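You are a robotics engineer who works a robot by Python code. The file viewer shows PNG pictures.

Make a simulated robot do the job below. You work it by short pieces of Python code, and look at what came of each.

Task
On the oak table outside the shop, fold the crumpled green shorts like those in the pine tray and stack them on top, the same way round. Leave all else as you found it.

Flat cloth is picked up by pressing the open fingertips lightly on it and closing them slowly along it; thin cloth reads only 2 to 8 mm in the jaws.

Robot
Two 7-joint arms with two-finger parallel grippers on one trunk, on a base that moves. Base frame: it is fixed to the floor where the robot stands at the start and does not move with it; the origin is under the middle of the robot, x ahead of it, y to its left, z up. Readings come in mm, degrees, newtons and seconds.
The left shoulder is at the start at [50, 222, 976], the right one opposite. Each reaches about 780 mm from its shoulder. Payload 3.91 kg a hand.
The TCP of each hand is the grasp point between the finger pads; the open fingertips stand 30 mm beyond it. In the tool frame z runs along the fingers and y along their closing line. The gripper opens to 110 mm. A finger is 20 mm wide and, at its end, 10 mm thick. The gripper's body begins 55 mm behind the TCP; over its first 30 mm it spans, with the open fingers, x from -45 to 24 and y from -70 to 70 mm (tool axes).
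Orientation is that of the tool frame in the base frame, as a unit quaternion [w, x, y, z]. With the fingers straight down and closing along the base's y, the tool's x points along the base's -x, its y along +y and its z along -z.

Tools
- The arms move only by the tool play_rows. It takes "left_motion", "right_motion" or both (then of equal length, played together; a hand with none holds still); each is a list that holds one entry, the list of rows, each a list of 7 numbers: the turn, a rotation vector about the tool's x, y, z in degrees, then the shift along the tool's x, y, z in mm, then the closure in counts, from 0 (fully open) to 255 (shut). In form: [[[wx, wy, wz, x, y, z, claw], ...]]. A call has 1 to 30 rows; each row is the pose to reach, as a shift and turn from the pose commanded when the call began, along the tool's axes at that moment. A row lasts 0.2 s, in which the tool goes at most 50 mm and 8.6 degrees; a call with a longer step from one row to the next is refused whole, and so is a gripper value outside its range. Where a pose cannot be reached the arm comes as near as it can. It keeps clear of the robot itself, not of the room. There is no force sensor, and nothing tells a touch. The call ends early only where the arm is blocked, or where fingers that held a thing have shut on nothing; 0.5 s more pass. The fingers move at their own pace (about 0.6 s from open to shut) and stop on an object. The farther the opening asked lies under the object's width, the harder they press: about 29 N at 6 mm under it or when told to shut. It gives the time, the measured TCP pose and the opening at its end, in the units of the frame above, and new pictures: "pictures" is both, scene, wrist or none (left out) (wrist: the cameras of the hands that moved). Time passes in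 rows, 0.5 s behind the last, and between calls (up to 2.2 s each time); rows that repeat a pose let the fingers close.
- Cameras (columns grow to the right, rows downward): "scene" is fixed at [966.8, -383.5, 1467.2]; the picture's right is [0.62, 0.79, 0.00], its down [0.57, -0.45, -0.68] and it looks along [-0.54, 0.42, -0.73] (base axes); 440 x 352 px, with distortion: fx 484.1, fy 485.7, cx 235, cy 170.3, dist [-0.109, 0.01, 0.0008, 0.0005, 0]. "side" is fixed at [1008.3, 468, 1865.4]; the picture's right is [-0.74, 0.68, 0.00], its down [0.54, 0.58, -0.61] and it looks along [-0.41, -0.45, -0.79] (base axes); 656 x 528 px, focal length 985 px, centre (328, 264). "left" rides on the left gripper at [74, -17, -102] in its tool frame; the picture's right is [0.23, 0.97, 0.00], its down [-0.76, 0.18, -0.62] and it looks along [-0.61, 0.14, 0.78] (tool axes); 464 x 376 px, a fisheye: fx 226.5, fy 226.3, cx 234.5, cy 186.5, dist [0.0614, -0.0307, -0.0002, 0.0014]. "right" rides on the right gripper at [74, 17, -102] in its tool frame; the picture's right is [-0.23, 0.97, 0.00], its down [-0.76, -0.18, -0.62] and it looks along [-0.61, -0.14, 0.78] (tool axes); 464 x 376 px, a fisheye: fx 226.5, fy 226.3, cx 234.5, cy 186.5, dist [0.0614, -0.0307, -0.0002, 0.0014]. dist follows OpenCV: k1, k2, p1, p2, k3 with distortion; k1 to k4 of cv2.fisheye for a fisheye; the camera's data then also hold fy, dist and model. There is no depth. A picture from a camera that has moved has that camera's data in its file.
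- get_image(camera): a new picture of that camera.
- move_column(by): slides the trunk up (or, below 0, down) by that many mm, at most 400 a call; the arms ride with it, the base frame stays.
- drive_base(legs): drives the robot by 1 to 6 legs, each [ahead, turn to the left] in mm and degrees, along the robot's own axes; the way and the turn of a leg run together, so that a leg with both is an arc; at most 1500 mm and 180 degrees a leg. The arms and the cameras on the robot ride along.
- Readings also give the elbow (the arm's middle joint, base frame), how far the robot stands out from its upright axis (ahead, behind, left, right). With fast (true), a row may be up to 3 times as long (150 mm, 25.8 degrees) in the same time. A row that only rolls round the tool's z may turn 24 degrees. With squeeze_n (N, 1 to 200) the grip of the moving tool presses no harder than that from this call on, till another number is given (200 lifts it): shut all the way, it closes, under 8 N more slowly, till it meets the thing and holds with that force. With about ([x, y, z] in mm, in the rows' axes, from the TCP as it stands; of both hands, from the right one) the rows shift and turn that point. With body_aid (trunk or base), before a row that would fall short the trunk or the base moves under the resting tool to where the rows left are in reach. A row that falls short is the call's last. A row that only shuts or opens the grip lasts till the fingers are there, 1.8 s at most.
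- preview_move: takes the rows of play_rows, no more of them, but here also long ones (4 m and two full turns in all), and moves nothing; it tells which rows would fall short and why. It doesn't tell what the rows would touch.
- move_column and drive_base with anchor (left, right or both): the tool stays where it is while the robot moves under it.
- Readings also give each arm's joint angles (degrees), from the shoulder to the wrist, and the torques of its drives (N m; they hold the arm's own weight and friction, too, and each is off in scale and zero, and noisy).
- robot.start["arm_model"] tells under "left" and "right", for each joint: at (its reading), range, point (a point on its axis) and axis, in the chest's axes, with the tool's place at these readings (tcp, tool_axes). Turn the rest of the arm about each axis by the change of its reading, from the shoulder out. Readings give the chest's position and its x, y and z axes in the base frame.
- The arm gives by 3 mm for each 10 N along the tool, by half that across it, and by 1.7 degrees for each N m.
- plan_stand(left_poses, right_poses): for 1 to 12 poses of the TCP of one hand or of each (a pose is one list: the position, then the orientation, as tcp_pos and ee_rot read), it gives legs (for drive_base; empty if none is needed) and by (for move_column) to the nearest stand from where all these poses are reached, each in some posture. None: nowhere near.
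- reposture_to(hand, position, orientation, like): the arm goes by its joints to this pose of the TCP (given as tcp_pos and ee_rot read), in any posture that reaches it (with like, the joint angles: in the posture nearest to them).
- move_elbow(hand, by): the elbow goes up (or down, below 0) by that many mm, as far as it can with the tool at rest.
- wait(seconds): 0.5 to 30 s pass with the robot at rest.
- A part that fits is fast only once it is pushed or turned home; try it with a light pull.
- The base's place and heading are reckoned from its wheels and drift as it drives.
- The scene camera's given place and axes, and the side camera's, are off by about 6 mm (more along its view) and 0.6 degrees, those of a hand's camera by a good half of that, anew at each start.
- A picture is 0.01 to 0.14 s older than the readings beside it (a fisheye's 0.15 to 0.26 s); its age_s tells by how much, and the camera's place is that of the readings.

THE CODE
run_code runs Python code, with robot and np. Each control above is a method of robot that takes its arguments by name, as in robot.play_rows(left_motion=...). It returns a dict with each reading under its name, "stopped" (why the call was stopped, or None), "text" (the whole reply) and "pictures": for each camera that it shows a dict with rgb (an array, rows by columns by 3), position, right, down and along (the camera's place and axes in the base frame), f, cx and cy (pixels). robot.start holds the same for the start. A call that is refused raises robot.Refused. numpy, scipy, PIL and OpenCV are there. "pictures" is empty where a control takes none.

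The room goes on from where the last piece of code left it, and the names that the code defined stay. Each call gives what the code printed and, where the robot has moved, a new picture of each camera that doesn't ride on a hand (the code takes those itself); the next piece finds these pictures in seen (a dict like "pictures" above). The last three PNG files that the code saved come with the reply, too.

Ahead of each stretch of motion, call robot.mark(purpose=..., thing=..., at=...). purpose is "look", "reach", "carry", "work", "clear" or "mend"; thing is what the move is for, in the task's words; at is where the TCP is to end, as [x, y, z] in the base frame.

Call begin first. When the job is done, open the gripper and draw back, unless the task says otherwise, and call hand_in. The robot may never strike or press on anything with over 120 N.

Request:
begin()

```text
The code runs in /workdir/runs/start0.
time_s: 0.0
left_tcp_pos: [475.4, 192.3, 989.0]
left_ee_rot: [0.0, 0.001, 1.0, -0.001]
left_grip_width: 110.0
left_joint angles: [129.4, 33.7, -112.2, 80.6, 121.4, -96.9, 42.4]
left_joint torques: [11.99, -1.04, 5.47, -3.33, -0.05, -0.12, -0.04]
left_elbow: [254.0, 372.0, 1134.0]
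right_tcp_pos: [348.4, -203.2, 1045.6]
right_ee_rot: [0.002, -0.001, 1.0, 0.0]
right_grip_width: 110.0
right_joint angles: [152.9, 43.8, -118.7, 103.1, -45.0, 99.5, -128.5]
right_joint torques: [7.84, -4.0, 4.16, -3.49, 0.04, -0.02, 0.06]
right_elbow: [162.0, -415.0, 1174.0]
trunk travel left (down, up): [-218.0, 265.0]
robot x, y, heading: [-2.3, 0.1, -0.4]
stands out: [520.0, 290.0, 440.0, 490.0]
chest position: [-0.0, -0.0, 975.9]
chest axes: [[1.0, 0.0, 0.0], [0.0, 1.0, 0.0], [0.0, 0.0, 1.0]]
at 0 s; pictures: scene, side
```

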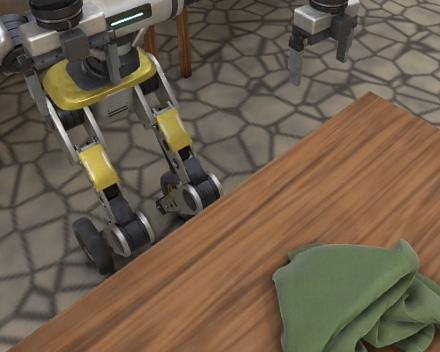

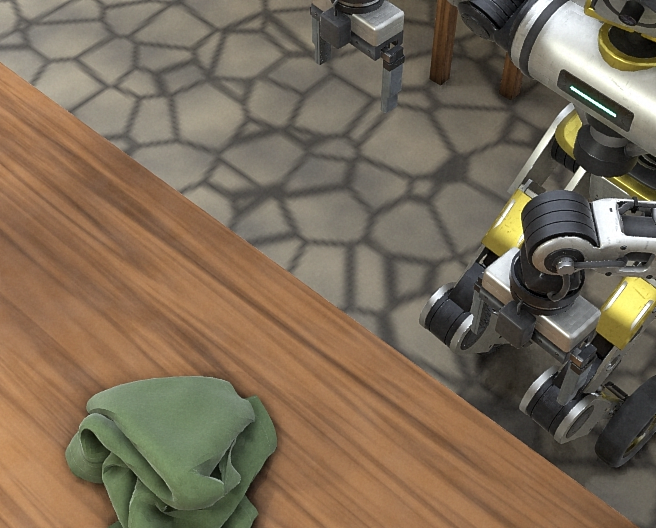

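```python
from PIL import Image
import cv2, json
print({k:(v if k not in('pictures','arm_model','text') else '..') for k,v in robot.start.items()})
print(robot.start['arm_model'])
def sv(im,name,s=2):
    Image.fromarray(im).resize((int(im.shape[1]*s),int(im.shape[0]*s)),Image.LANCZOS).save(name)
P={}
for c in ['left','right']:
    r=robot.get_image(camera=c)
    P[c]=r['pictures'][c]
    print({k:v for k,v in P[c].items() if k!='rgb'})
    sv(P[c]['rgb'],c+'.png')
for c in ['scene','side']:
    P[c]=robot.start['pictures'][c]
    print({k:v for k,v in P[c].items() if k!='rgb'})
```

```text
{'stopped': None, 'text': '..', 'time_s': 0.0, 'left_tcp_pos': [475.4, 192.3, 989.0], 'left_ee_rot': [0.0, 0.001, 1.0, -0.001], 'left_grip_width': 110.0, 'left_joint angles': [129.4, 33.7, -112.2, 80.6, 121.4, -96.9, 42.4], 'left_joint torques': [11.99, -1.04, 5.47, -3.33, -0.05, -0.12, -0.04], 'left_elbow': [254.0, 372.0, 1134.0], 'right_tcp_pos': [348.4, -203.2, 1045.6], 'right_ee_rot': [0.002, -0.001, 1.0, 0.0], 'right_grip_width': 110.0, 'right_joint angles': [152.9, 43.8, -118.7, 103.1, -45.0, 99.5, -128.5], 'right_joint torques': [7.84, -4.0, 4.16, -3.49, 0.04, -0.02, 0.06], 'right_elbow': [162.0, -415.0, 1174.0], 'trunk travel left (down, up)': [-218.0, 265.0], 'robot x, y, heading': [-2.3, 0.1, -0.4], 'stands out': [520.0, 290.0, 440.0, 490.0], 'chest position': [-0.0, -0.0, 975.9], 'chest axes': [[1.0, 0.0, 0.0], [0.0, 1.0, 0.0], [0.0, 0.0, 1.0]], 'pictures': '..', 'arm_model': '..'}
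{'left': {'at': [129.45, 33.7, -112.15, 80.63, 121.36, -96.92, 42.39], 'range': [[-66.0, 170.0], [-23.0, 147.0], [-147.0, 147.0], [2.0, 144.0], [-164.0, 164.0], [-115.0, 115.0], [-172.0, 172.0]], 'point': [[50.0, 157.8, 0.0], [50.0, 222.2, 0.0], [107.4, 271.8, 47.2], [253.9, 371.9, 158.0], [332.0, 323.7, 179.5], [475.5, 192.4, 203.2], [475.5, 192.4, 148.2]], 'axis': [[0.0, -1.0, 0.0], [-0.6354, 0.0, 0.7722], [-0.6424, -0.5548, -0.5286], [0.4269, 0.3137, -0.8481], [-0.7325, 0.6699, -0.1209], [-0.675, -0.7378, 0.0009], [0.0003, 0.001, 1.0]], 'slides': [False, False, False, False, False, False, False], 'tcp': [475.4, 192.3, 13.2], 'tool_axes': [[-1.0, 0.001, 0.0003], [0.001, 1.0, -0.001], [-0.0003, -0.001, -1.0]]}, 'right': {'at': [152.91, 43.75, -118.74, 103.11, -45.04, 99.45, -128.49], 'range': [[-66.0, 170.0], [-23.0, 147.0], [-147.0, 147.0], [2.0, 144.0], [-164.0, 164.0], [-115.0, 115.0], [-172.0, 172.0]], 'point': [[50.0, -157.8, 0.0], [50.0, -222.2, 0.0], [79.4, -284.0, 57.4], [162.0, -415.4, 197.8], [227.9, -354.7, 227.1], [347.6, -203.1, 259.8], [347.8, -203.2, 204.8]], 'axis': [[0.0, -1.0, 0.0], [0.8903, 0.0, -0.4553], [0.3289, -0.6915, 0.6431], [-0.6292, 0.3474, 0.6953], [0.6112, 0.7737, 0.1666], [-0.7843, 0.6203, -0.0033], [0.0041, -0.0002, -1.0]], 'slides': [False, False, False, False, False, False, False], 'tcp': [348.4, -203.2, 69.8], 'tool_axes': [[-1.0, -0.0026, -0.0041], [-0.0026, 1.0, -0.0002], [0.0041, -0.0002, -1.0]]}}
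{'position': array([ 400.4,  175.5, 1090.3]), 'right': array([-2.259e-01,  9.742e-01, -2.000e-04]), 'down': array([0.763 , 0.177 , 0.6216]), 'along': array([ 0.6055,  0.1403, -0.7834]), 'f': 226.5, 'cx': 234.5, 'cy': 186.5, 'fy': 226.3, 'dist': array([ 0.0614, -0.0307, -0.0002,  0.0014]), 'model': 'fisheye', 'age_s': 0.215}
{'position': array([ 274.1, -185.4, 1146.2]), 'right': array([2.252e-01, 9.743e-01, 5.000e-04]), 'down': array([ 0.7606, -0.1761,  0.6249]), 'along': array([ 0.609 , -0.1404, -0.7807]), 'f': 226.5, 'cx': 234.5, 'cy': 186.5, 'fy': 226.3, 'dist': array([ 0.0614, -0.0307, -0.0002,  0.0014]), 'model': 'fisheye', 'age_s': 0.22}
{'position': array([ 966.8, -383.5, 1467.2]), 'right': array([0.6187, 0.7857, 0.    ]), 'down': array([ 0.574 , -0.452 , -0.6829]), 'along': array([-0.5365,  0.4225, -0.7305]), 'f': 484.1, 'cx': 235.0, 'cy': 170.3, 'fy': 485.7, 'dist': array([-0.109 ,  0.01  ,  0.0008,  0.0005,  0.    ]), 'model': 'radial', 'age_s': 0.014}
{'position': array([1008.3,  468. , 1865.4]), 'right': array([-0.7377,  0.6752,  0.    ]), 'down': array([ 0.5352,  0.5848, -0.6096]), 'along': array([-0.4116, -0.4497, -0.7927]), 'f': 985.3, 'cx': 328.0, 'cy': 264.0, 'age_s': 0.045}
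at 0 s; pictures: left.png, right.png
```

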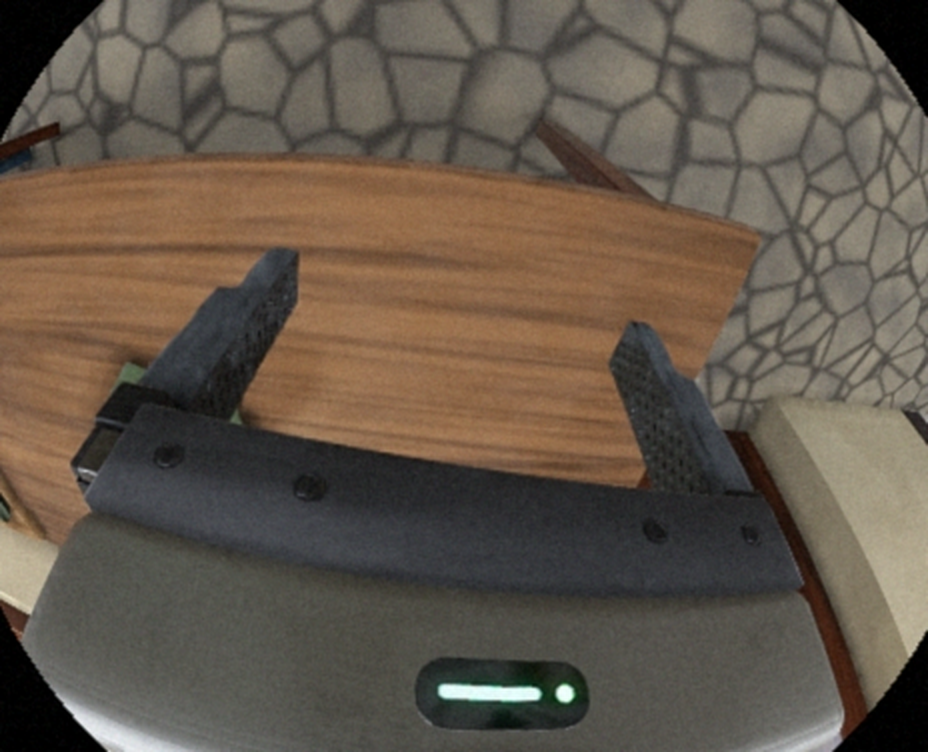

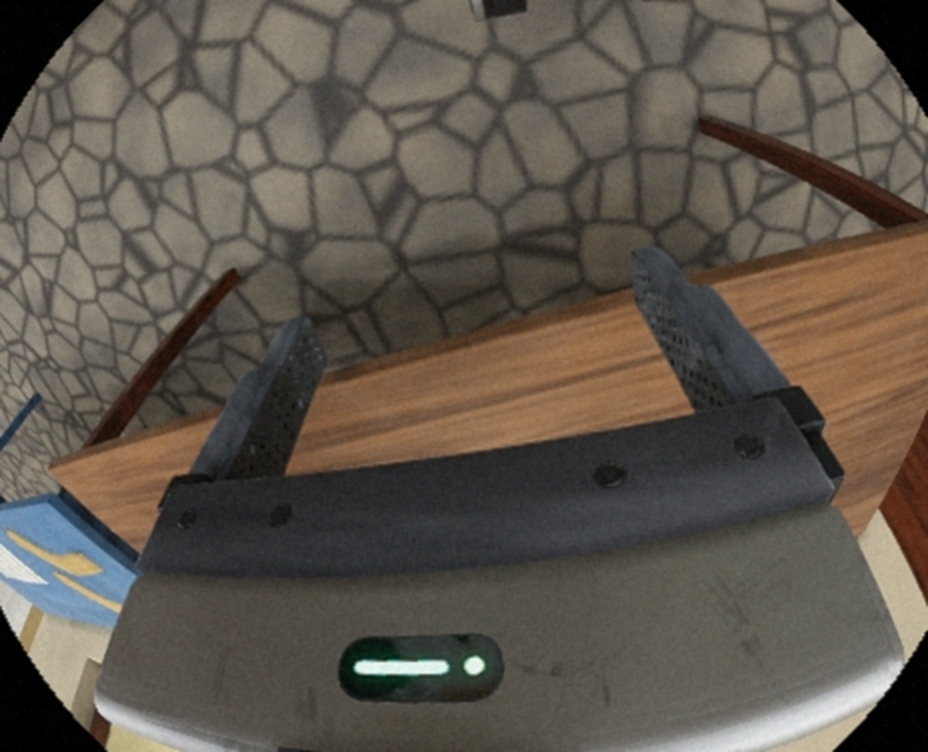

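```python
from scipy.spatial.transform import Rotation as Rot
def camR(c): return np.array([c['right'],c['down'],c['along']],float)
def proj(c,X):
    X=np.atleast_2d(np.array(X,float))
    q=(X-np.array(c['position']))@camR(c).T
    fy=c.get('fy',c['f']); m=c.get('model')
    if m=='fisheye':
        r=np.hypot(q[:,0],q[:,1]); th=np.arctan2(r,q[:,2]); k=c['dist']
        td=th*(1+k[0]*th**2+k[1]*th**4+k[2]*th**6+k[3]*th**8)
        s=td/np.maximum(r,1e-9)
        u=q[:,0]*s; v=q[:,1]*s
        bad=th>1.35
    else:
        u=q[:,0]/q[:,2]; v=q[:,1]/q[:,2]; bad=q[:,2]<=0
        if m=='radial':
            k=c['dist']; r2=u*u+v*v; bad=bad|(r2>1.5)
            g=1+k[0]*r2+k[1]*r2**2+k[4]*r2**3
            u,v=u*g+2*k[2]*u*v+k[3]*(r2+2*u*u), v*g+k[2]*(r2+2*v*v)+2*k[3]*u*v
    o=np.stack([u*c['f']+c['cx'],v*fy+c['cy']],1); o[bad]=-1e4
    return o
def ray(c,px):
    fy=c.get('fy',c['f']); m=c.get('model')
    u=(px[0]-c['cx'])/c['f']; v=(px[1]-c['cy'])/fy
    if m=='fisheye':
        td=np.hypot(u,v); k=c['dist']; th=td
        for i in range(30): th=td/(1+k[0]*th**2+k[1]*th**4+k[2]*th**6+k[3]*th**8)
        d=np.array([u/td*np.sin(th),v/td*np.sin(th),np.cos(th)])
    else:
        if m=='radial':
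            p=cv2.undistortPoints(np.array([[[u,v]]]),np.eye(3),np.array(c['dist']))[0,0]; u,v=p
        d=np.array([u,v,1.]); d/=np.linalg.norm(d)
    return d@camR(c)
def onz(c,px,z):
    d=ray(c,px); p=np.array(c['position']); return p+d*(z-p[2])/d[2]
def tri(obs):
    A=np.zeros((3,3)); b=np.zeros(3)
    for c,px in obs:
        d=ray(c,px); M=np.eye(3)-np.outer(d,d); A+=M; b+=M@np.array(c['position'])
    X=np.linalg.solve(A,b)
    return X,[np.round(np.linalg.norm(proj(c,X)[0]-px),1) for c,px in obs]
def top(c,z,x0,x1,y0,y1,res=1.0,grid=100):
    # picture up = +x, picture left = +y
    xs=np.arange(x1,x0,-res); ys=np.arange(y1,y0,-res)
    X,Y=np.meshgrid(xs,ys,indexing='ij')
    uv=proj(c,np.stack([X.ravel(),Y.ravel(),np.full(X.size,z)],1)).reshape(X.shape+(2,)).astype(np.float32)
    im=cv2.remap(np.ascontiguousarray(c['rgb']),uv[...,0],uv[...,1],cv2.INTER_CUBIC)
    if grid:
        ov=im.copy()
        for x in range(int(np.ceil(x0/grid))*grid,int(x1)+1,grid):
            r=int((x1-x)/res); cv2.line(ov,(0,r),(im.shape[1],r),(255,255,255),1)
        for y in range(int(np.ceil(y0/grid))*grid,int(y1)+1,grid):
            r=int((y1-y)/res); cv2.line(ov,(r,0),(r,im.shape[0]),(255,255,255),1)
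        im=cv2.addWeighted(im,.78,ov,.22,0)
        for x in range(int(np.ceil(x0/grid))*grid,int(x1)+1,grid):
            r=int((x1-x)/res); cv2.putText(im,str(x),(2,r-2),0,.38,(255,255,0),1)
        for y in range(int(np.ceil(y0/grid))*grid,int(y1)+1,grid):
            r=int((y1-y)/res); cv2.putText(im,str(y),(r+2,11),0,.38,(255,255,0),1)
    return im
for z in [700,740,760,780,800,820]:
    print(z,'scene edge',onz(P['scene'],(370,91),z).round(),onz(P['scene'],(8,351),z).round(),'side edge',onz(P['side'],(0,62),z).round(),onz(P['side'],(630,524),z).round(),'L',onz(P['left'],(380,118.5),z).round(),onz(P['left'],(150,77),z).round(),'R',onz(P['right'],(25,233),z).round())
print(tri([(P['scene'],(370,91)),(P['left'],(380,118.5))]))
```

```text
700 scene edge [399. 509. 700.] [ 491. -489.  700.] side edge [ 527. -918.  700.] [402. 360. 700.] L [465. 491. 700.] [500.  49. 700.] R [  671. -1248.   700.]
740 scene edge [429. 463. 740.] [ 516. -484.  740.] side edge [ 544. -871.  740.] [422. 364. 740.] L [459. 459. 740.] [490.  62. 740.] R [  635. -1153.   740.]
760 scene edge [444. 440. 760.] [ 529. -481.  760.] side edge [ 552. -847.  760.] [433. 365. 760.] L [455. 443. 760.] [485.  69. 760.] R [  618. -1105.   760.]
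780 scene edge [459. 416. 780.] [ 541. -478.  780.] side edge [ 560. -823.  780.] [443. 367. 780.] L [452. 427. 780.] [480.  75. 780.] R [  600. -1058.   780.]
800 scene edge [473. 393. 800.] [ 553. -475.  800.] side edge [ 568. -799.  800.] [454. 369. 800.] L [449. 411. 800.] [475.  82. 800.] R [  582. -1010.   800.]
820 scene edge [488. 370. 820.] [ 566. -473.  820.] side edge [ 577. -776.  820.] [464. 371. 820.] L [445. 394. 820.] [470.  88. 820.] R [ 564. -963.  820.]
(array([452.10366302, 429.86692192, 771.8154025 ]), [np.float64(1.3), np.float64(1.7)])
at 0 s; pictures: none, as the robot has not moved
```

```python
ZT=772
ims=[top(P[c],ZT,300,1600,-1200,600,res=2.5) for c in ['scene','side','left','right']]
Image.fromarray(np.vstack([np.hstack(ims[:2]),np.hstack(ims[2:])])).save('top.png')
sv(P['left']['rgb'][180:330,0:100],'l.png',6)
sv(P['side']['rgb'][350:528,40:310],'s.png',4)
```

```text
at 0 s; pictures: top.png, l.png, s.png
```

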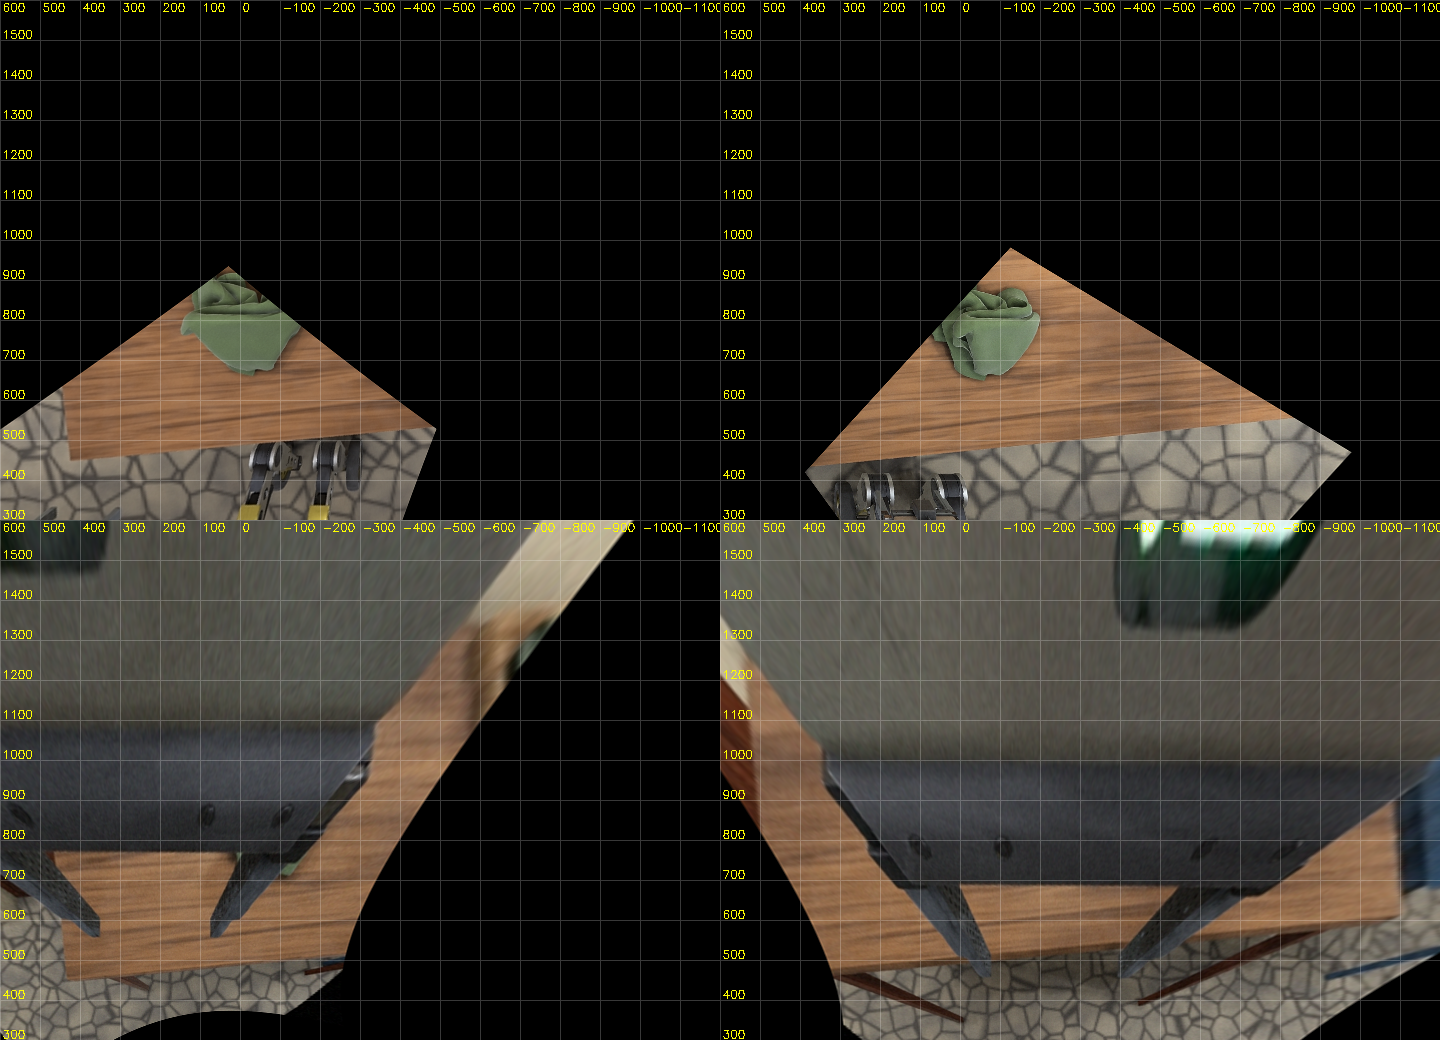

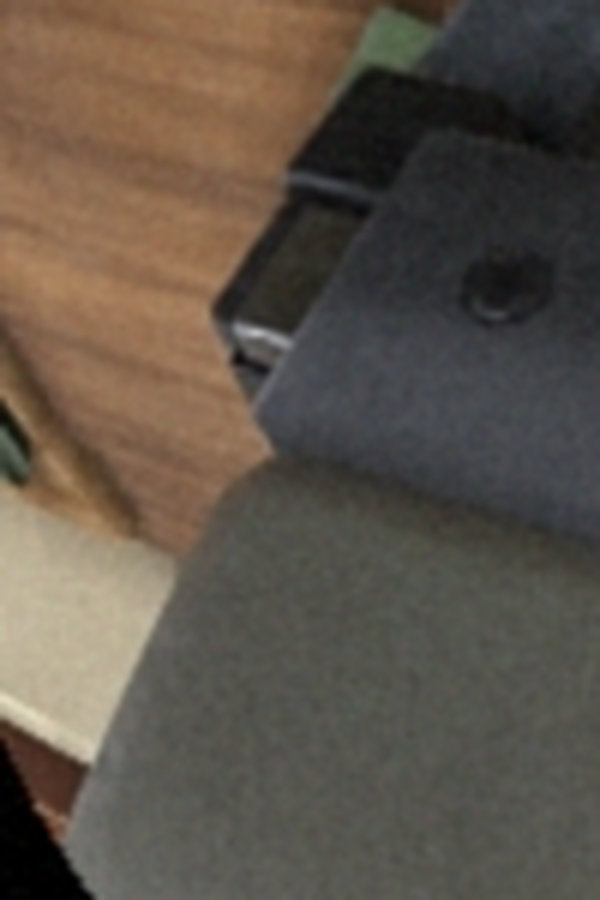

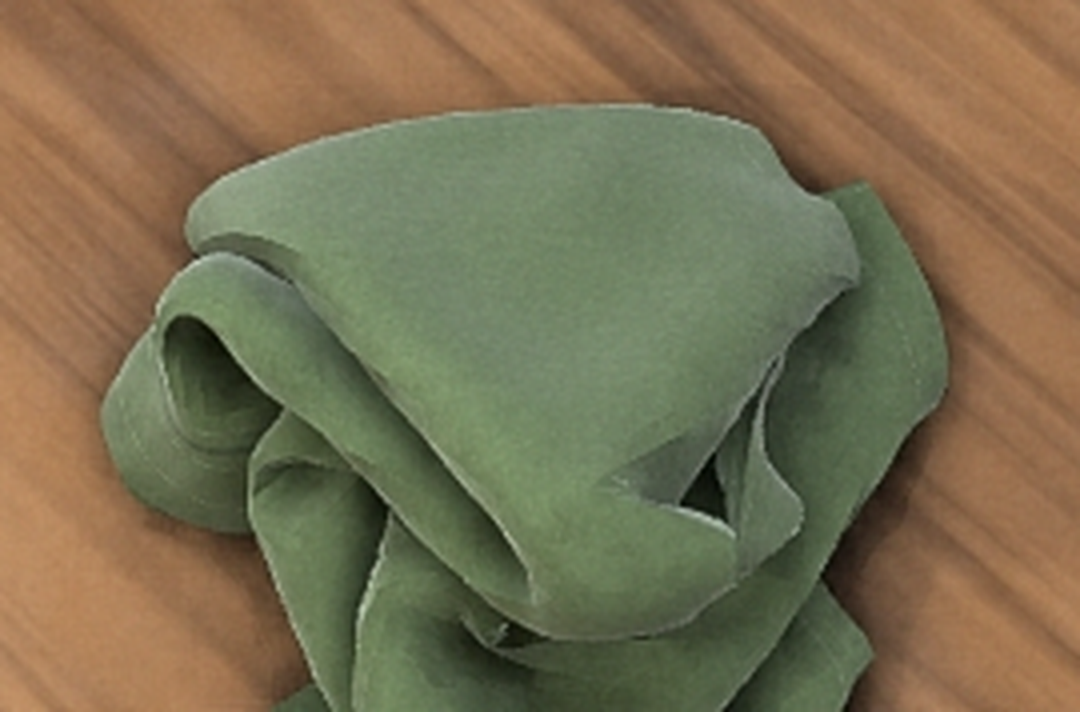

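```python
def drawpts(c,pts,im,s):
    for lab,X in pts:
        u=proj(c,X)[0]*s+ (s-1)/2
        if u[0]<-1000: continue
        cv2.circle(im,(int(u[0]),int(u[1])),3,(255,0,0),-1); cv2.putText(im,lab,(int(u[0])+4,int(u[1])),0,.4,(0,255,255),1)
for c,s in [('scene',3),('side',2)]:
    im=cv2.resize(P[c]['rgb'],None,fx=s,fy=s,interpolation=cv2.INTER_CUBIC)
    pts=[(f'{x},{z}',[x,0,z]) for x in (0,100,200) for z in (0,300,500,600,700,772,900,976)]
    drawpts(P[c],pts,im,s); Image.fromarray(im).save(c+'_a.png')
print(robot.plan_stand(right_poses=[[1200,-750,850,0,0,1,0]]))
print(robot.plan_stand(right_poses=[[800,-100,800,0,0,1,0]],left_poses=[[800,100,800,0,0,1,0]]))
```

```text
{'stopped': None, 'text': 'legs: None\nby: None', 'legs': None, 'by': None, 'pictures': {}}
{'stopped': None, 'text': 'legs: [[300.0, 0.0]]\nby: 0.0', 'legs': [[300.0, 0.0]], 'by': 0.0, 'pictures': {}}
at 0 s; pictures: scene, side, scene_a.png, side_a.png
```

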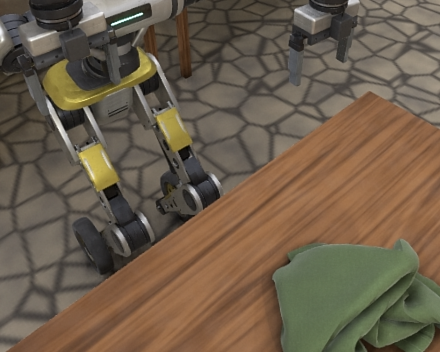

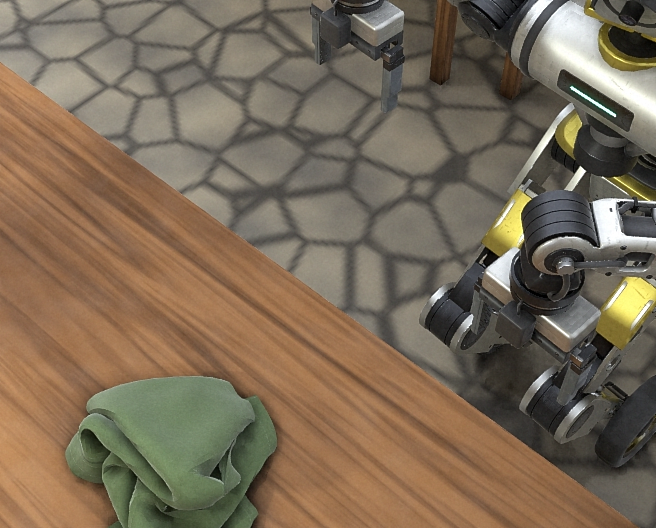

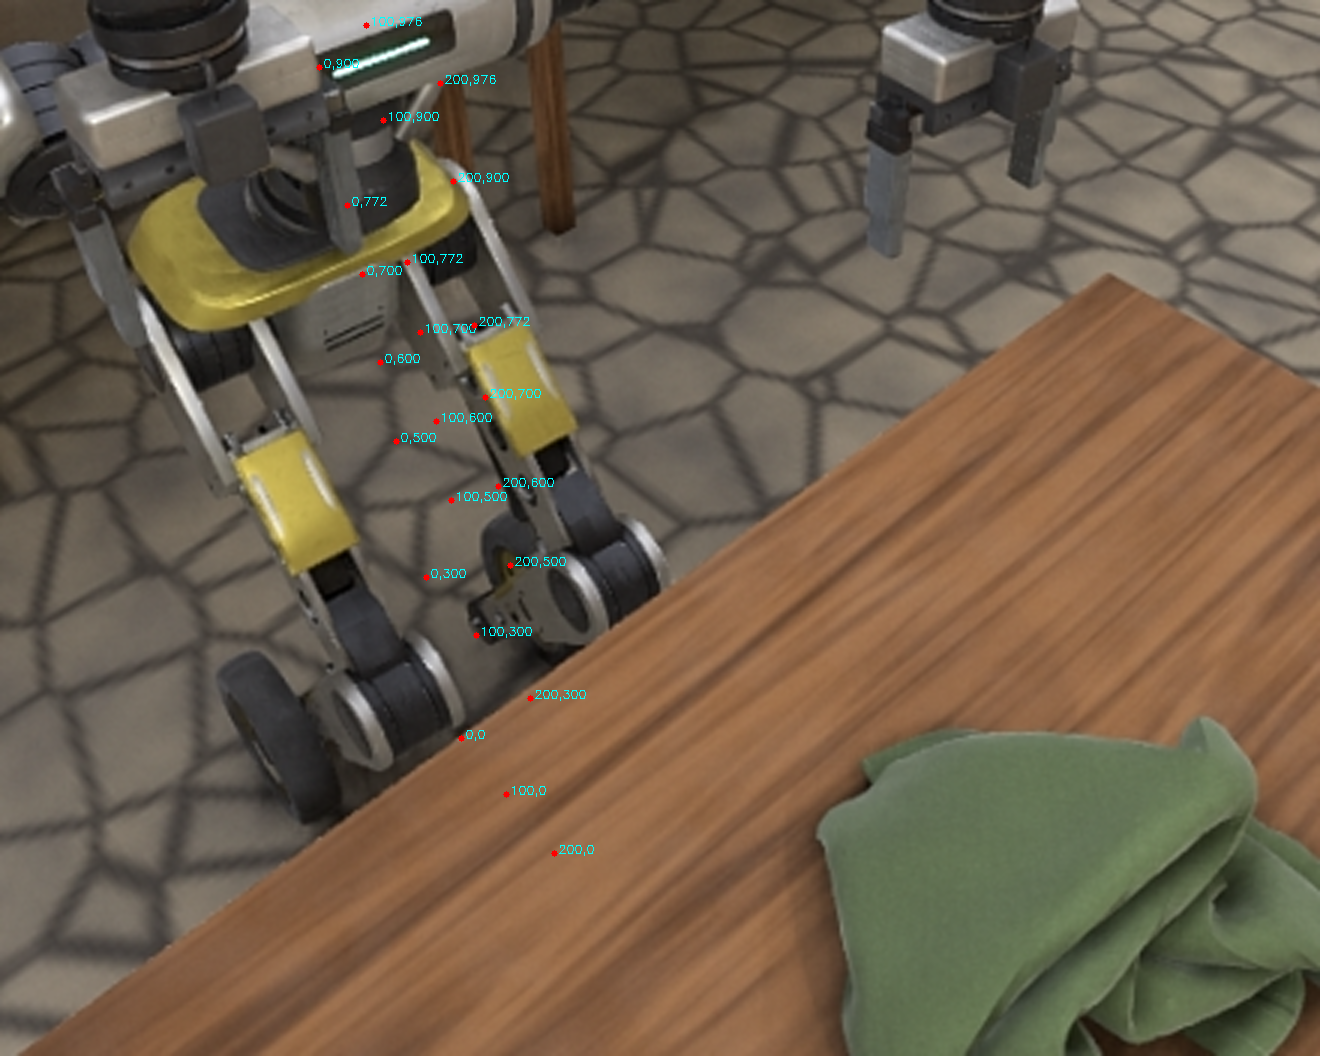

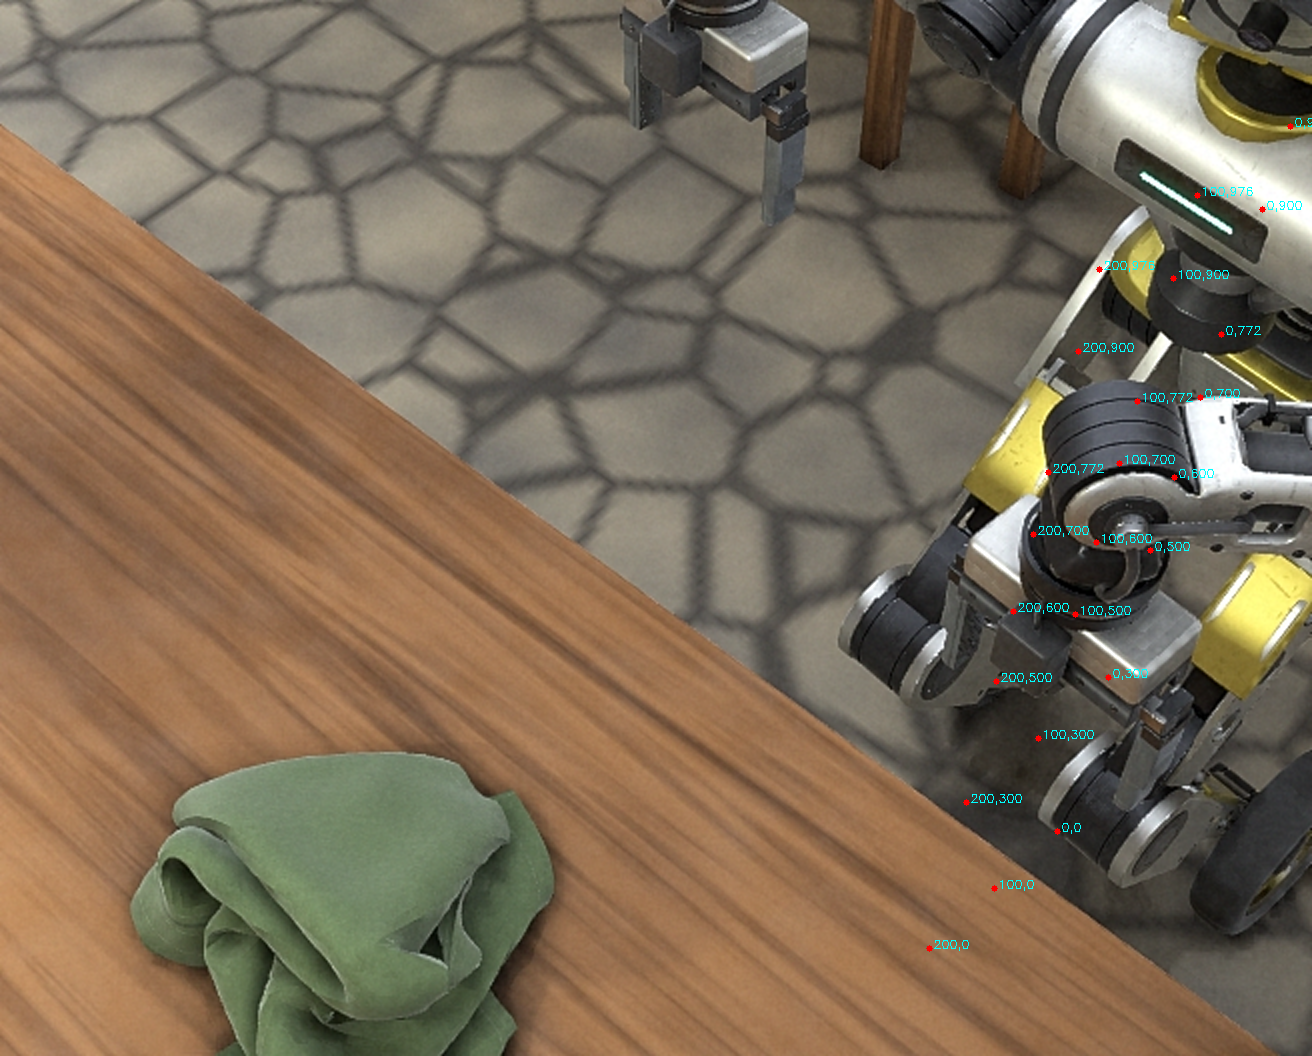

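```python
from scipy.spatial.transform import Slerp
from scipy.interpolate import PchipInterpolator
R0=Rot.from_matrix(np.array([[-1,0,0],[0,1,0],[0,0,-1.]]))
def ori(yaw,pitch=0,roll=0):
    # yaw about z; pitch tips the fingers toward the yaw direction; roll turns about the fingers
    return Rot.from_euler('z',yaw,degrees=True)*Rot.from_euler('y',-pitch,degrees=True)*R0*Rot.from_euler('z',roll,degrees=True)
def q2R(q): return Rot.from_quat([q[1],q[2],q[3],q[0]])
def R2q(R): q=R.as_quat(); return [float(q[3]),float(q[0]),float(q[1]),float(q[2])]
last=dict(robot.start); cmd={}; claw={'left':0,'right':0}
def upd(r):
    for k,v in r.items():
        if k not in('pictures',): last[k]=v
def sync(hs=('left','right')):
    for h in hs: cmd[h]=(np.array(last[h+'_tcp_pos'],float),q2R(last[h+'_ee_rot']))
sync()
def state(r=None):
    r=r or last
    print('t',last['time_s'],'stopped',last.get('stopped'),'base',last['robot x, y, heading'],'chest',last['chest position'])
    for h in ('left','right'):
        p=np.array(last[h+'_tcp_pos']); e=(cmd[h][1].inv()*q2R(last[h+'_ee_rot'])).magnitude()*57.3
        print(' ',h,p,'err',(p-cmd[h][0]).round(1),round(e,1),'w',last[h+'_grip_width'],'q',last[h+'_joint angles'],'elb',last[h+'_elbow'])
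def path(h,wps,v=45,w=8,n=None,ease=True,start=None):
    # wps: (pos,Rot or None,claw or None); smooth path through them; returns rows of absolute poses
    p0,r0,c0=start if start else (cmd[h][0],cmd[h][1],claw[h])
    ps=[np.array(p0,float)];rs=[r0];cs=[c0]
    for wp in wps:
        wp=tuple(wp)+(None,)*(3-len(wp))
        ps.append(np.array(wp[0],float) if wp[0] is not None else ps[-1]); rs.append(wp[1] if wp[1] is not None else rs[-1]); cs.append(wp[2] if wp[2] is not None else cs[-1])
    d=[max(np.linalg.norm(ps[i+1]-ps[i])/v,np.degrees((rs[i].inv()*rs[i+1]).magnitude())/w,1e-3) for i in range(len(ps)-1)]
    T=np.r_[0,np.cumsum(d)]
    fp=PchipInterpolator(T,np.array(ps)); fr=Slerp(T,Rot.concatenate(rs))
    N=n or max(1,int(np.ceil(T[-1]+(1 if ease and T[-1]>1.5 else 0))))
    while True:
        if ease and N>2:
            sp=np.ones(N); sp[0]=sp[-1]=.5; s=np.cumsum(sp)/sp.sum()
        else: s=np.arange(1,N+1)/N
        t=np.minimum(s*T[-1],T[-1])
        rows=[(fp(x),fr(x),float(np.interp(x,T,cs))) for x in t]
        pr=[(ps[0],rs[0],0)]+rows
        ok=all(np.linalg.norm(b[0]-a[0])<=max(49,v*1.05) and np.degrees((a[1].inv()*b[1]).magnitude())<=max(8.4,w*1.03) for a,b in zip(pr,pr[1:]))
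        if ok or n: return rows
        N+=1
def both(wl,wr,sl=None,sr=None,**k):
    n=max(len(path('left',wl,start=sl,**k)),len(path('right',wr,start=sr,**k)))
    return path('left',wl,n=n,start=sl,**k),path('right',wr,n=n,start=sr,**k)
def rel(h,rows):
    p0,r0=cmd[h]
    return [[float(x) for x in np.r_[(r0.inv()*r).as_rotvec(degrees=True),r0.inv().apply(p-p0)]]+[int(round(c))] for p,r,c in rows]
def pad(L,R):
    if L and R:
        n=max(len(L),len(R)); L=L+[L[-1]]*(n-len(L)); R=R+[R[-1]]*(n-len(R))
    return L,R
def prev(L=None,R=None,**k):
    L,R=pad(L,R); a={}
    n=len(L or R); idx=np.unique(np.linspace(0,n-1,min(n,30)).round().astype(int))
    if L: a['left_motion']=[rel('left',[L[i] for i in idx])]
    if R: a['right_motion']=[rel('right',[R[i] for i in idx])]
    r=robot.preview_move(**a,**k); print('preview',n,'rows:',r['text']); return r
LOG=[]
def play(L=None,R=None,**k):
    L,R=pad(L,R); n=len(L or R)
    nch=int(np.ceil(n/30)); cuts=np.linspace(0,n,nch+1).round().astype(int)
    for i,j in zip(cuts,cuts[1:]):
        a={}
        if L: a['left_motion']=[rel('left',L[i:j])]
        if R: a['right_motion']=[rel('right',R[i:j])]
        r=robot.play_rows(**a,**k); upd(r); LOG.append(r['text'])
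        for h,M in (('left',L),('right',R)):
            if M: cmd[h]=(np.array(M[j-1][0]),M[j-1][1]); claw[h]=M[j-1][2]
        extra=[l for l in r['text'].split('\n') if not l.startswith(('left_','right_','time_s','trunk','robot x','stands','chest'))]
        if extra: print(extra)
        if r['stopped']: print('STOPPED',r['stopped']); break
    state(); return r
HIST=[]
def snap(cs=('left','right'),s=2,save=True):
    for c in cs:
        P[c]=robot.get_image(camera=c)['pictures'][c]; HIST.append((last['time_s'],c,P[c]))
        if save: sv(P[c]['rgb'][::-1,::-1] if False else P[c]['rgb'],c+'.png',s)
HIST+= [(0,c,P[c]) for c in P]
Rr=path('right',[([540,-400,1200],ori(-25,42))])
prev(R=Rr)
```

```text
preview 9 rows: every row is in reach
at 0 s; pictures: scene, side
```

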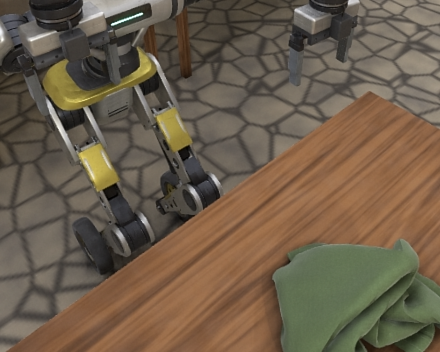

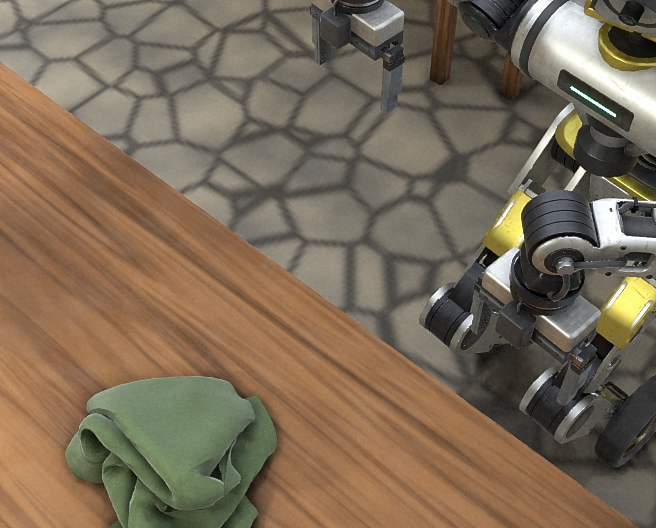

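```python
robot.mark(purpose='look',thing='shorts in the pine tray',at=[560,-420,1200])
play(R=path('right',[([560,-420,1200],ori(-22,40))]))
snap(['right'],save=False)
sv(P['right']['rgb'][::-1,::-1],'right.png',2.5)
Image.fromarray(top(P['right'],ZT,400,1600,-1300,500,res=1.5)).save('top.png')
```

```text
["right joints allow a turn about the tool's z of: [330.0, -10.0]"]
t 2.3 stopped None base [-2.3, 0.1, -0.4] chest [-0.1, 0.0, 976.7]
  left [475.4 192.3 989. ] err [0. 0. 0.] 0.0 w 110.0 q [129.4, 33.8, -112.2, 80.8, 121.3, -96.8, 42.4] elb [254.0, 372.0, 1134.0]
  right [ 559.6 -419.6 1199.8] err [-0.4  0.4 -0.2] 0.3 w 110.0 q [142.9, 33.7, -119.0, 41.1, -80.5, 87.5, -158.7] elb [213.0, -373.0, 1176.0]
at 2 s; pictures: scene, side, right.png, top.png
```

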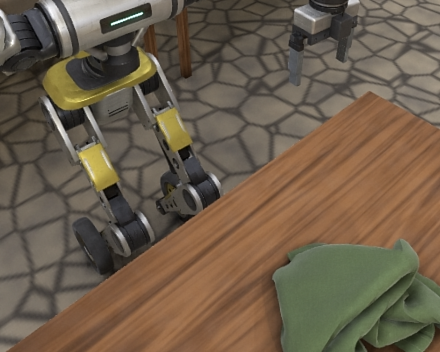

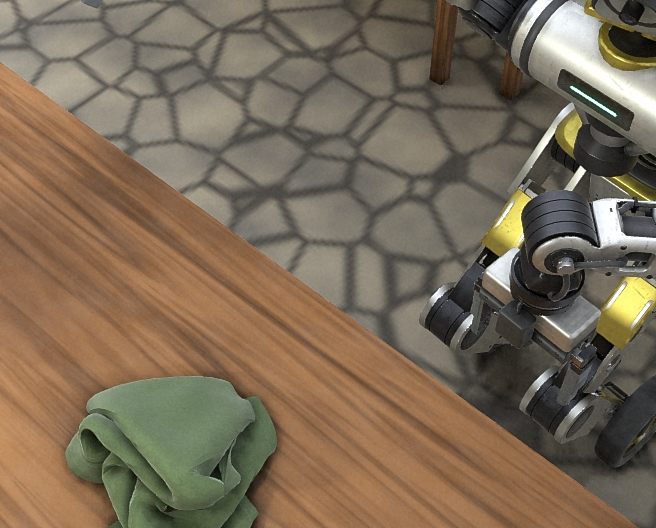

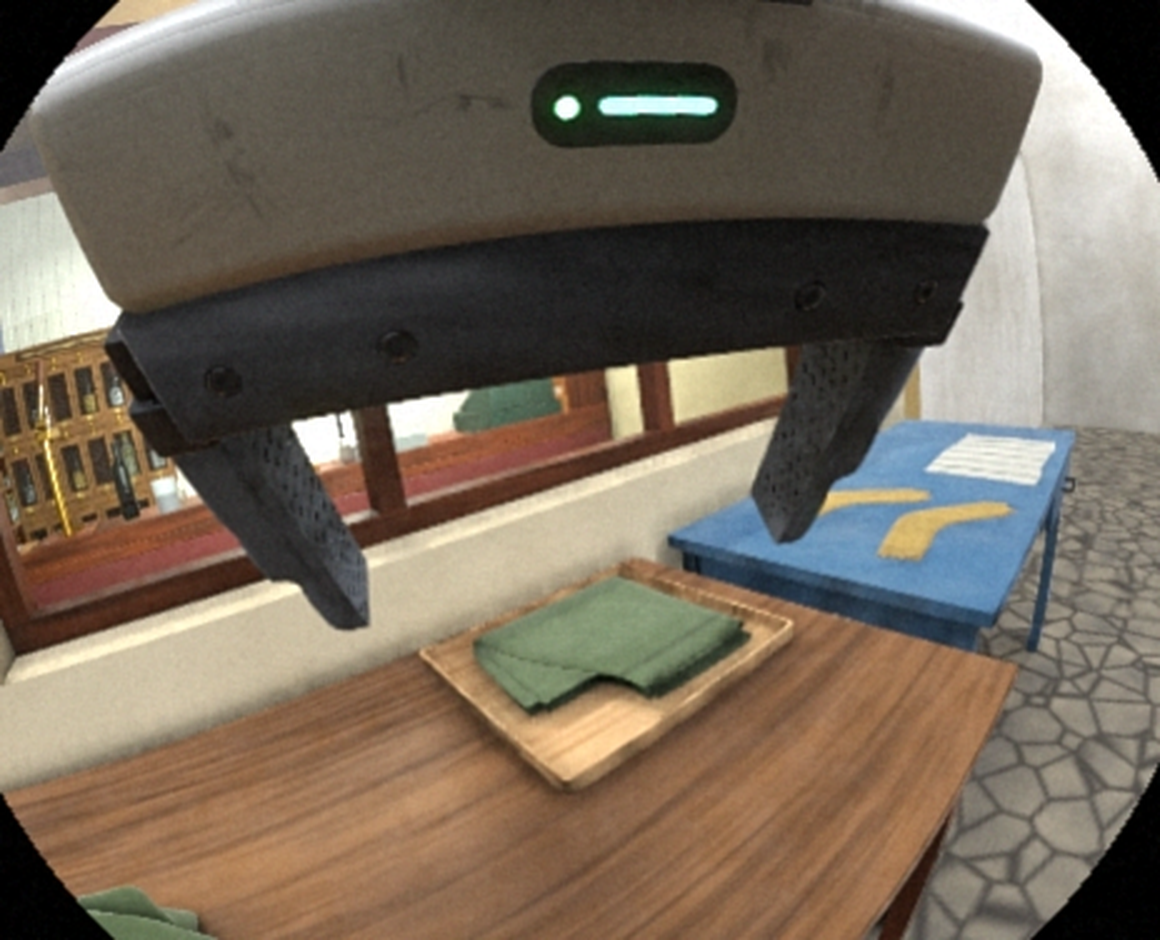

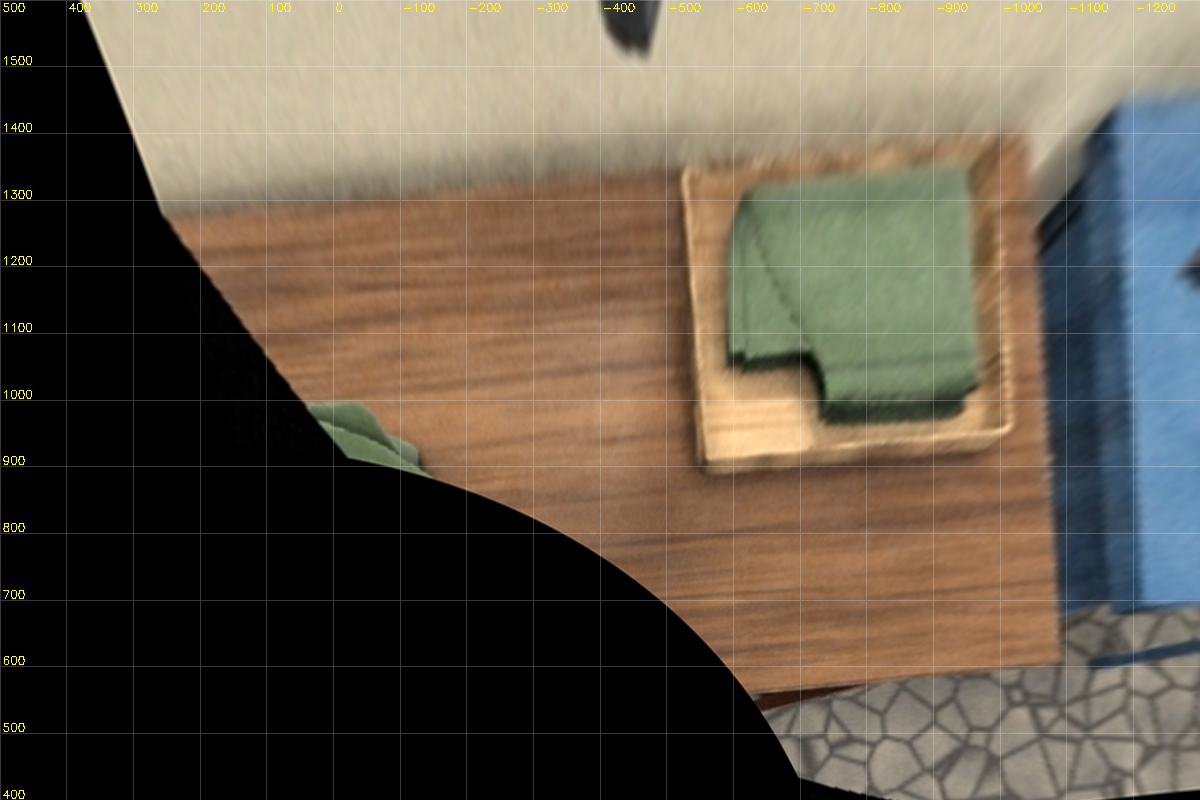

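```python
ims=[]
for i in range(6):
    ims.append(robot.get_image(camera='right')['pictures']['right']['rgb'].astype(float))
print(np.std(ims,axis=0).mean())
c=dict(P['right']); c['rgb']=np.mean(ims,0).astype(np.uint8); P['tray0']=c
sv(c['rgb'][::-1,::-1][215:325,160:325],'a.png',8)
t=top(c,ZT+30,850,1400,-1050,-450,res=0.6,grid=50)
Image.fromarray(t).save('top.png')
```

```text
4.0294872065892795
at 2 s; pictures: a.png, top.png
```

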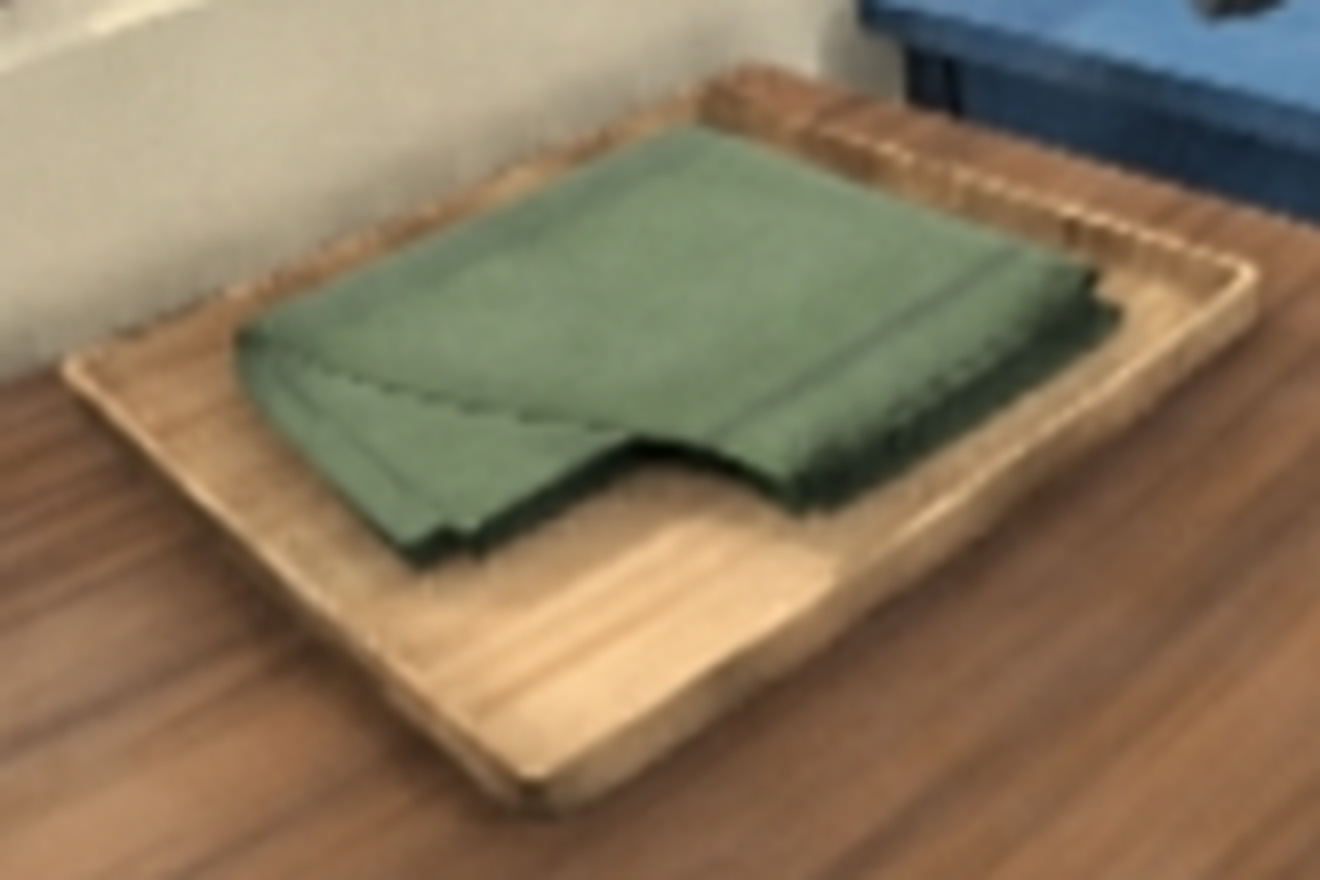

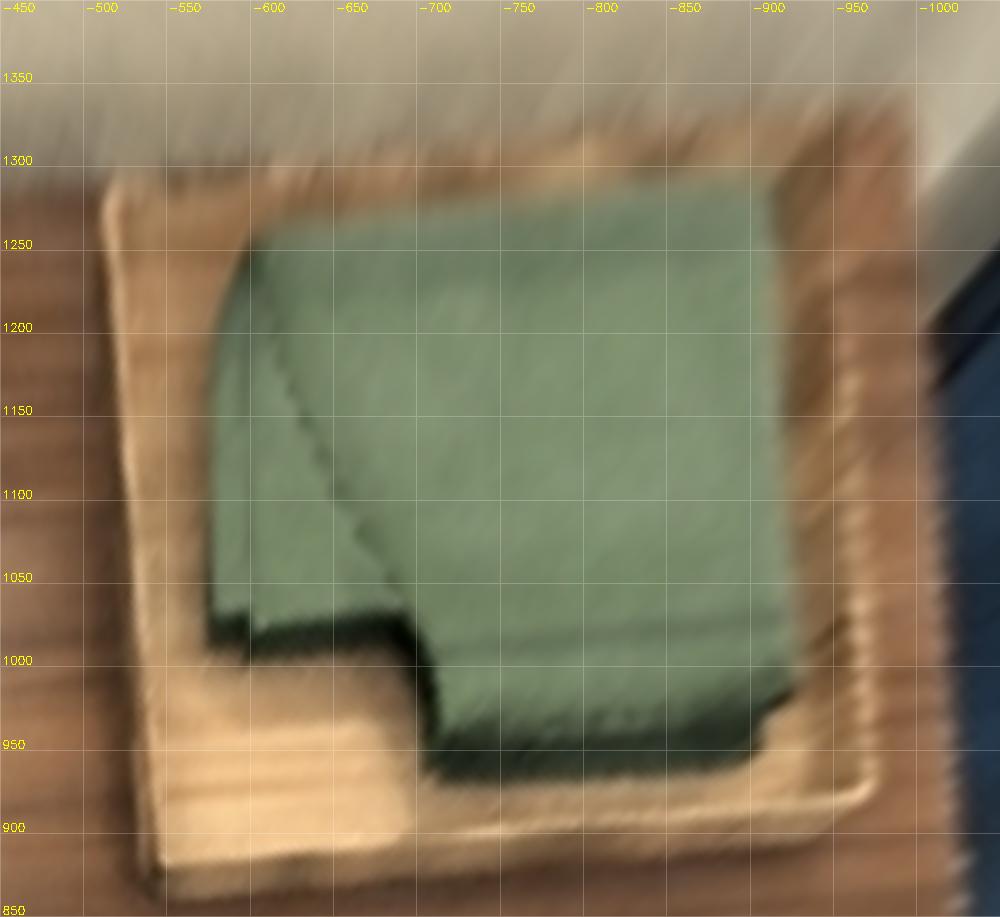

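```python
def pose(p,R): return [float(x) for x in p]+R2q(R)
for x,pit in [(900,0),(950,0),(1000,0),(1050,0),(1050,45),(1100,45),(1150,45),(1200,60)]:
    r=robot.plan_stand(right_poses=[pose([x,-180,800],ori(5,pit))],left_poses=[pose([x-35,200,800],ori(5,pit))])
    print(x,pit,r['legs'],r['by'])
for x,pit in [(1100,45),(1150,45),(1200,45),(1200,60),(1250,60),(1250,75)]:
    r=robot.plan_stand(right_poses=[pose([x+25,-900,850],ori(5,pit))],left_poses=[pose([x,-600,850],ori(5,pit))])
    print('tray',x,pit,r['legs'],r['by'])
# body points
print('knee L',tri([(P['scene'],(616/3,575/3)),(P['side'],(1105/2,825/2))]))
print('knee R',tri([(P['scene'],(408/3,710/3)),(P['side'],(890/2,640/2))]))
print('chest light',tri([(P['scene'],(382/3,57/3)),(P['side'],(1187/2,203/2))]))
print('yellow R top',tri([(P['scene'],(270/3,445/3)),(P['side'],(1045/2,392/2))]))
print('yellow L bottom',tri([(P['scene'],(550/3,440/3)),(P['side'],(1218/2,678/2))]))
for z in (700,730,760,790): print(z,onz(P['scene'],(210/3,330/3),z).round(),onz(P['scene'],(460/3,225/3),z).round())
```

```text
900 0 [[375.0, 0.0]] -100.0
950 0 [[375.0, 0.0]] -100.0
1000 0 None None
1050 0 None None
1050 45 [[375.0, 0.0]] -100.0
1100 45 [[375.0, 0.0]] -100.0
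1150 45 None None
1200 60 None None
tray 1100 45 [[0.0, -56.3], [811.2, 0.0], [0.0, 56.3]] -100.0
tray 1150 45 [[0.0, -56.3], [811.2, 0.0], [0.0, 56.3]] -100.0
tray 1200 45 None None
tray 1200 60 None None
tray 1250 60 None None
tray 1250 75 None None
knee L (array([178.35352672, 121.63958701, 383.90794232]), [np.float64(1.8), np.float64(3.0)])
knee R (array([ 188.74979604, -125.35150745,  392.90954219]), [np.float64(4.8), np.float64(7.2)])
chest light (array([ 1.08958188e+02, -7.79446562e-01,  9.63021513e+02]), [np.float64(4.3), np.float64(6.6)])
yellow R top (array([  17.70758498, -128.61016227,  596.93127528]), [np.float64(4.3), np.float64(6.4)])
yellow L bottom (array([ 67.95107932, 123.22138957, 489.2426606 ]), [np.float64(3.8), np.float64(6.5)])
700 [ -13. -136.  700.] [ -6. 104. 700.]
730 [  25. -146.  730.] [ 32.  85. 730.]
760 [  63. -156.  760.] [ 70.  66. 760.]
790 [ 102. -165.  790.] [108.  47. 790.]
at 2 s; pictures: scene, side
```

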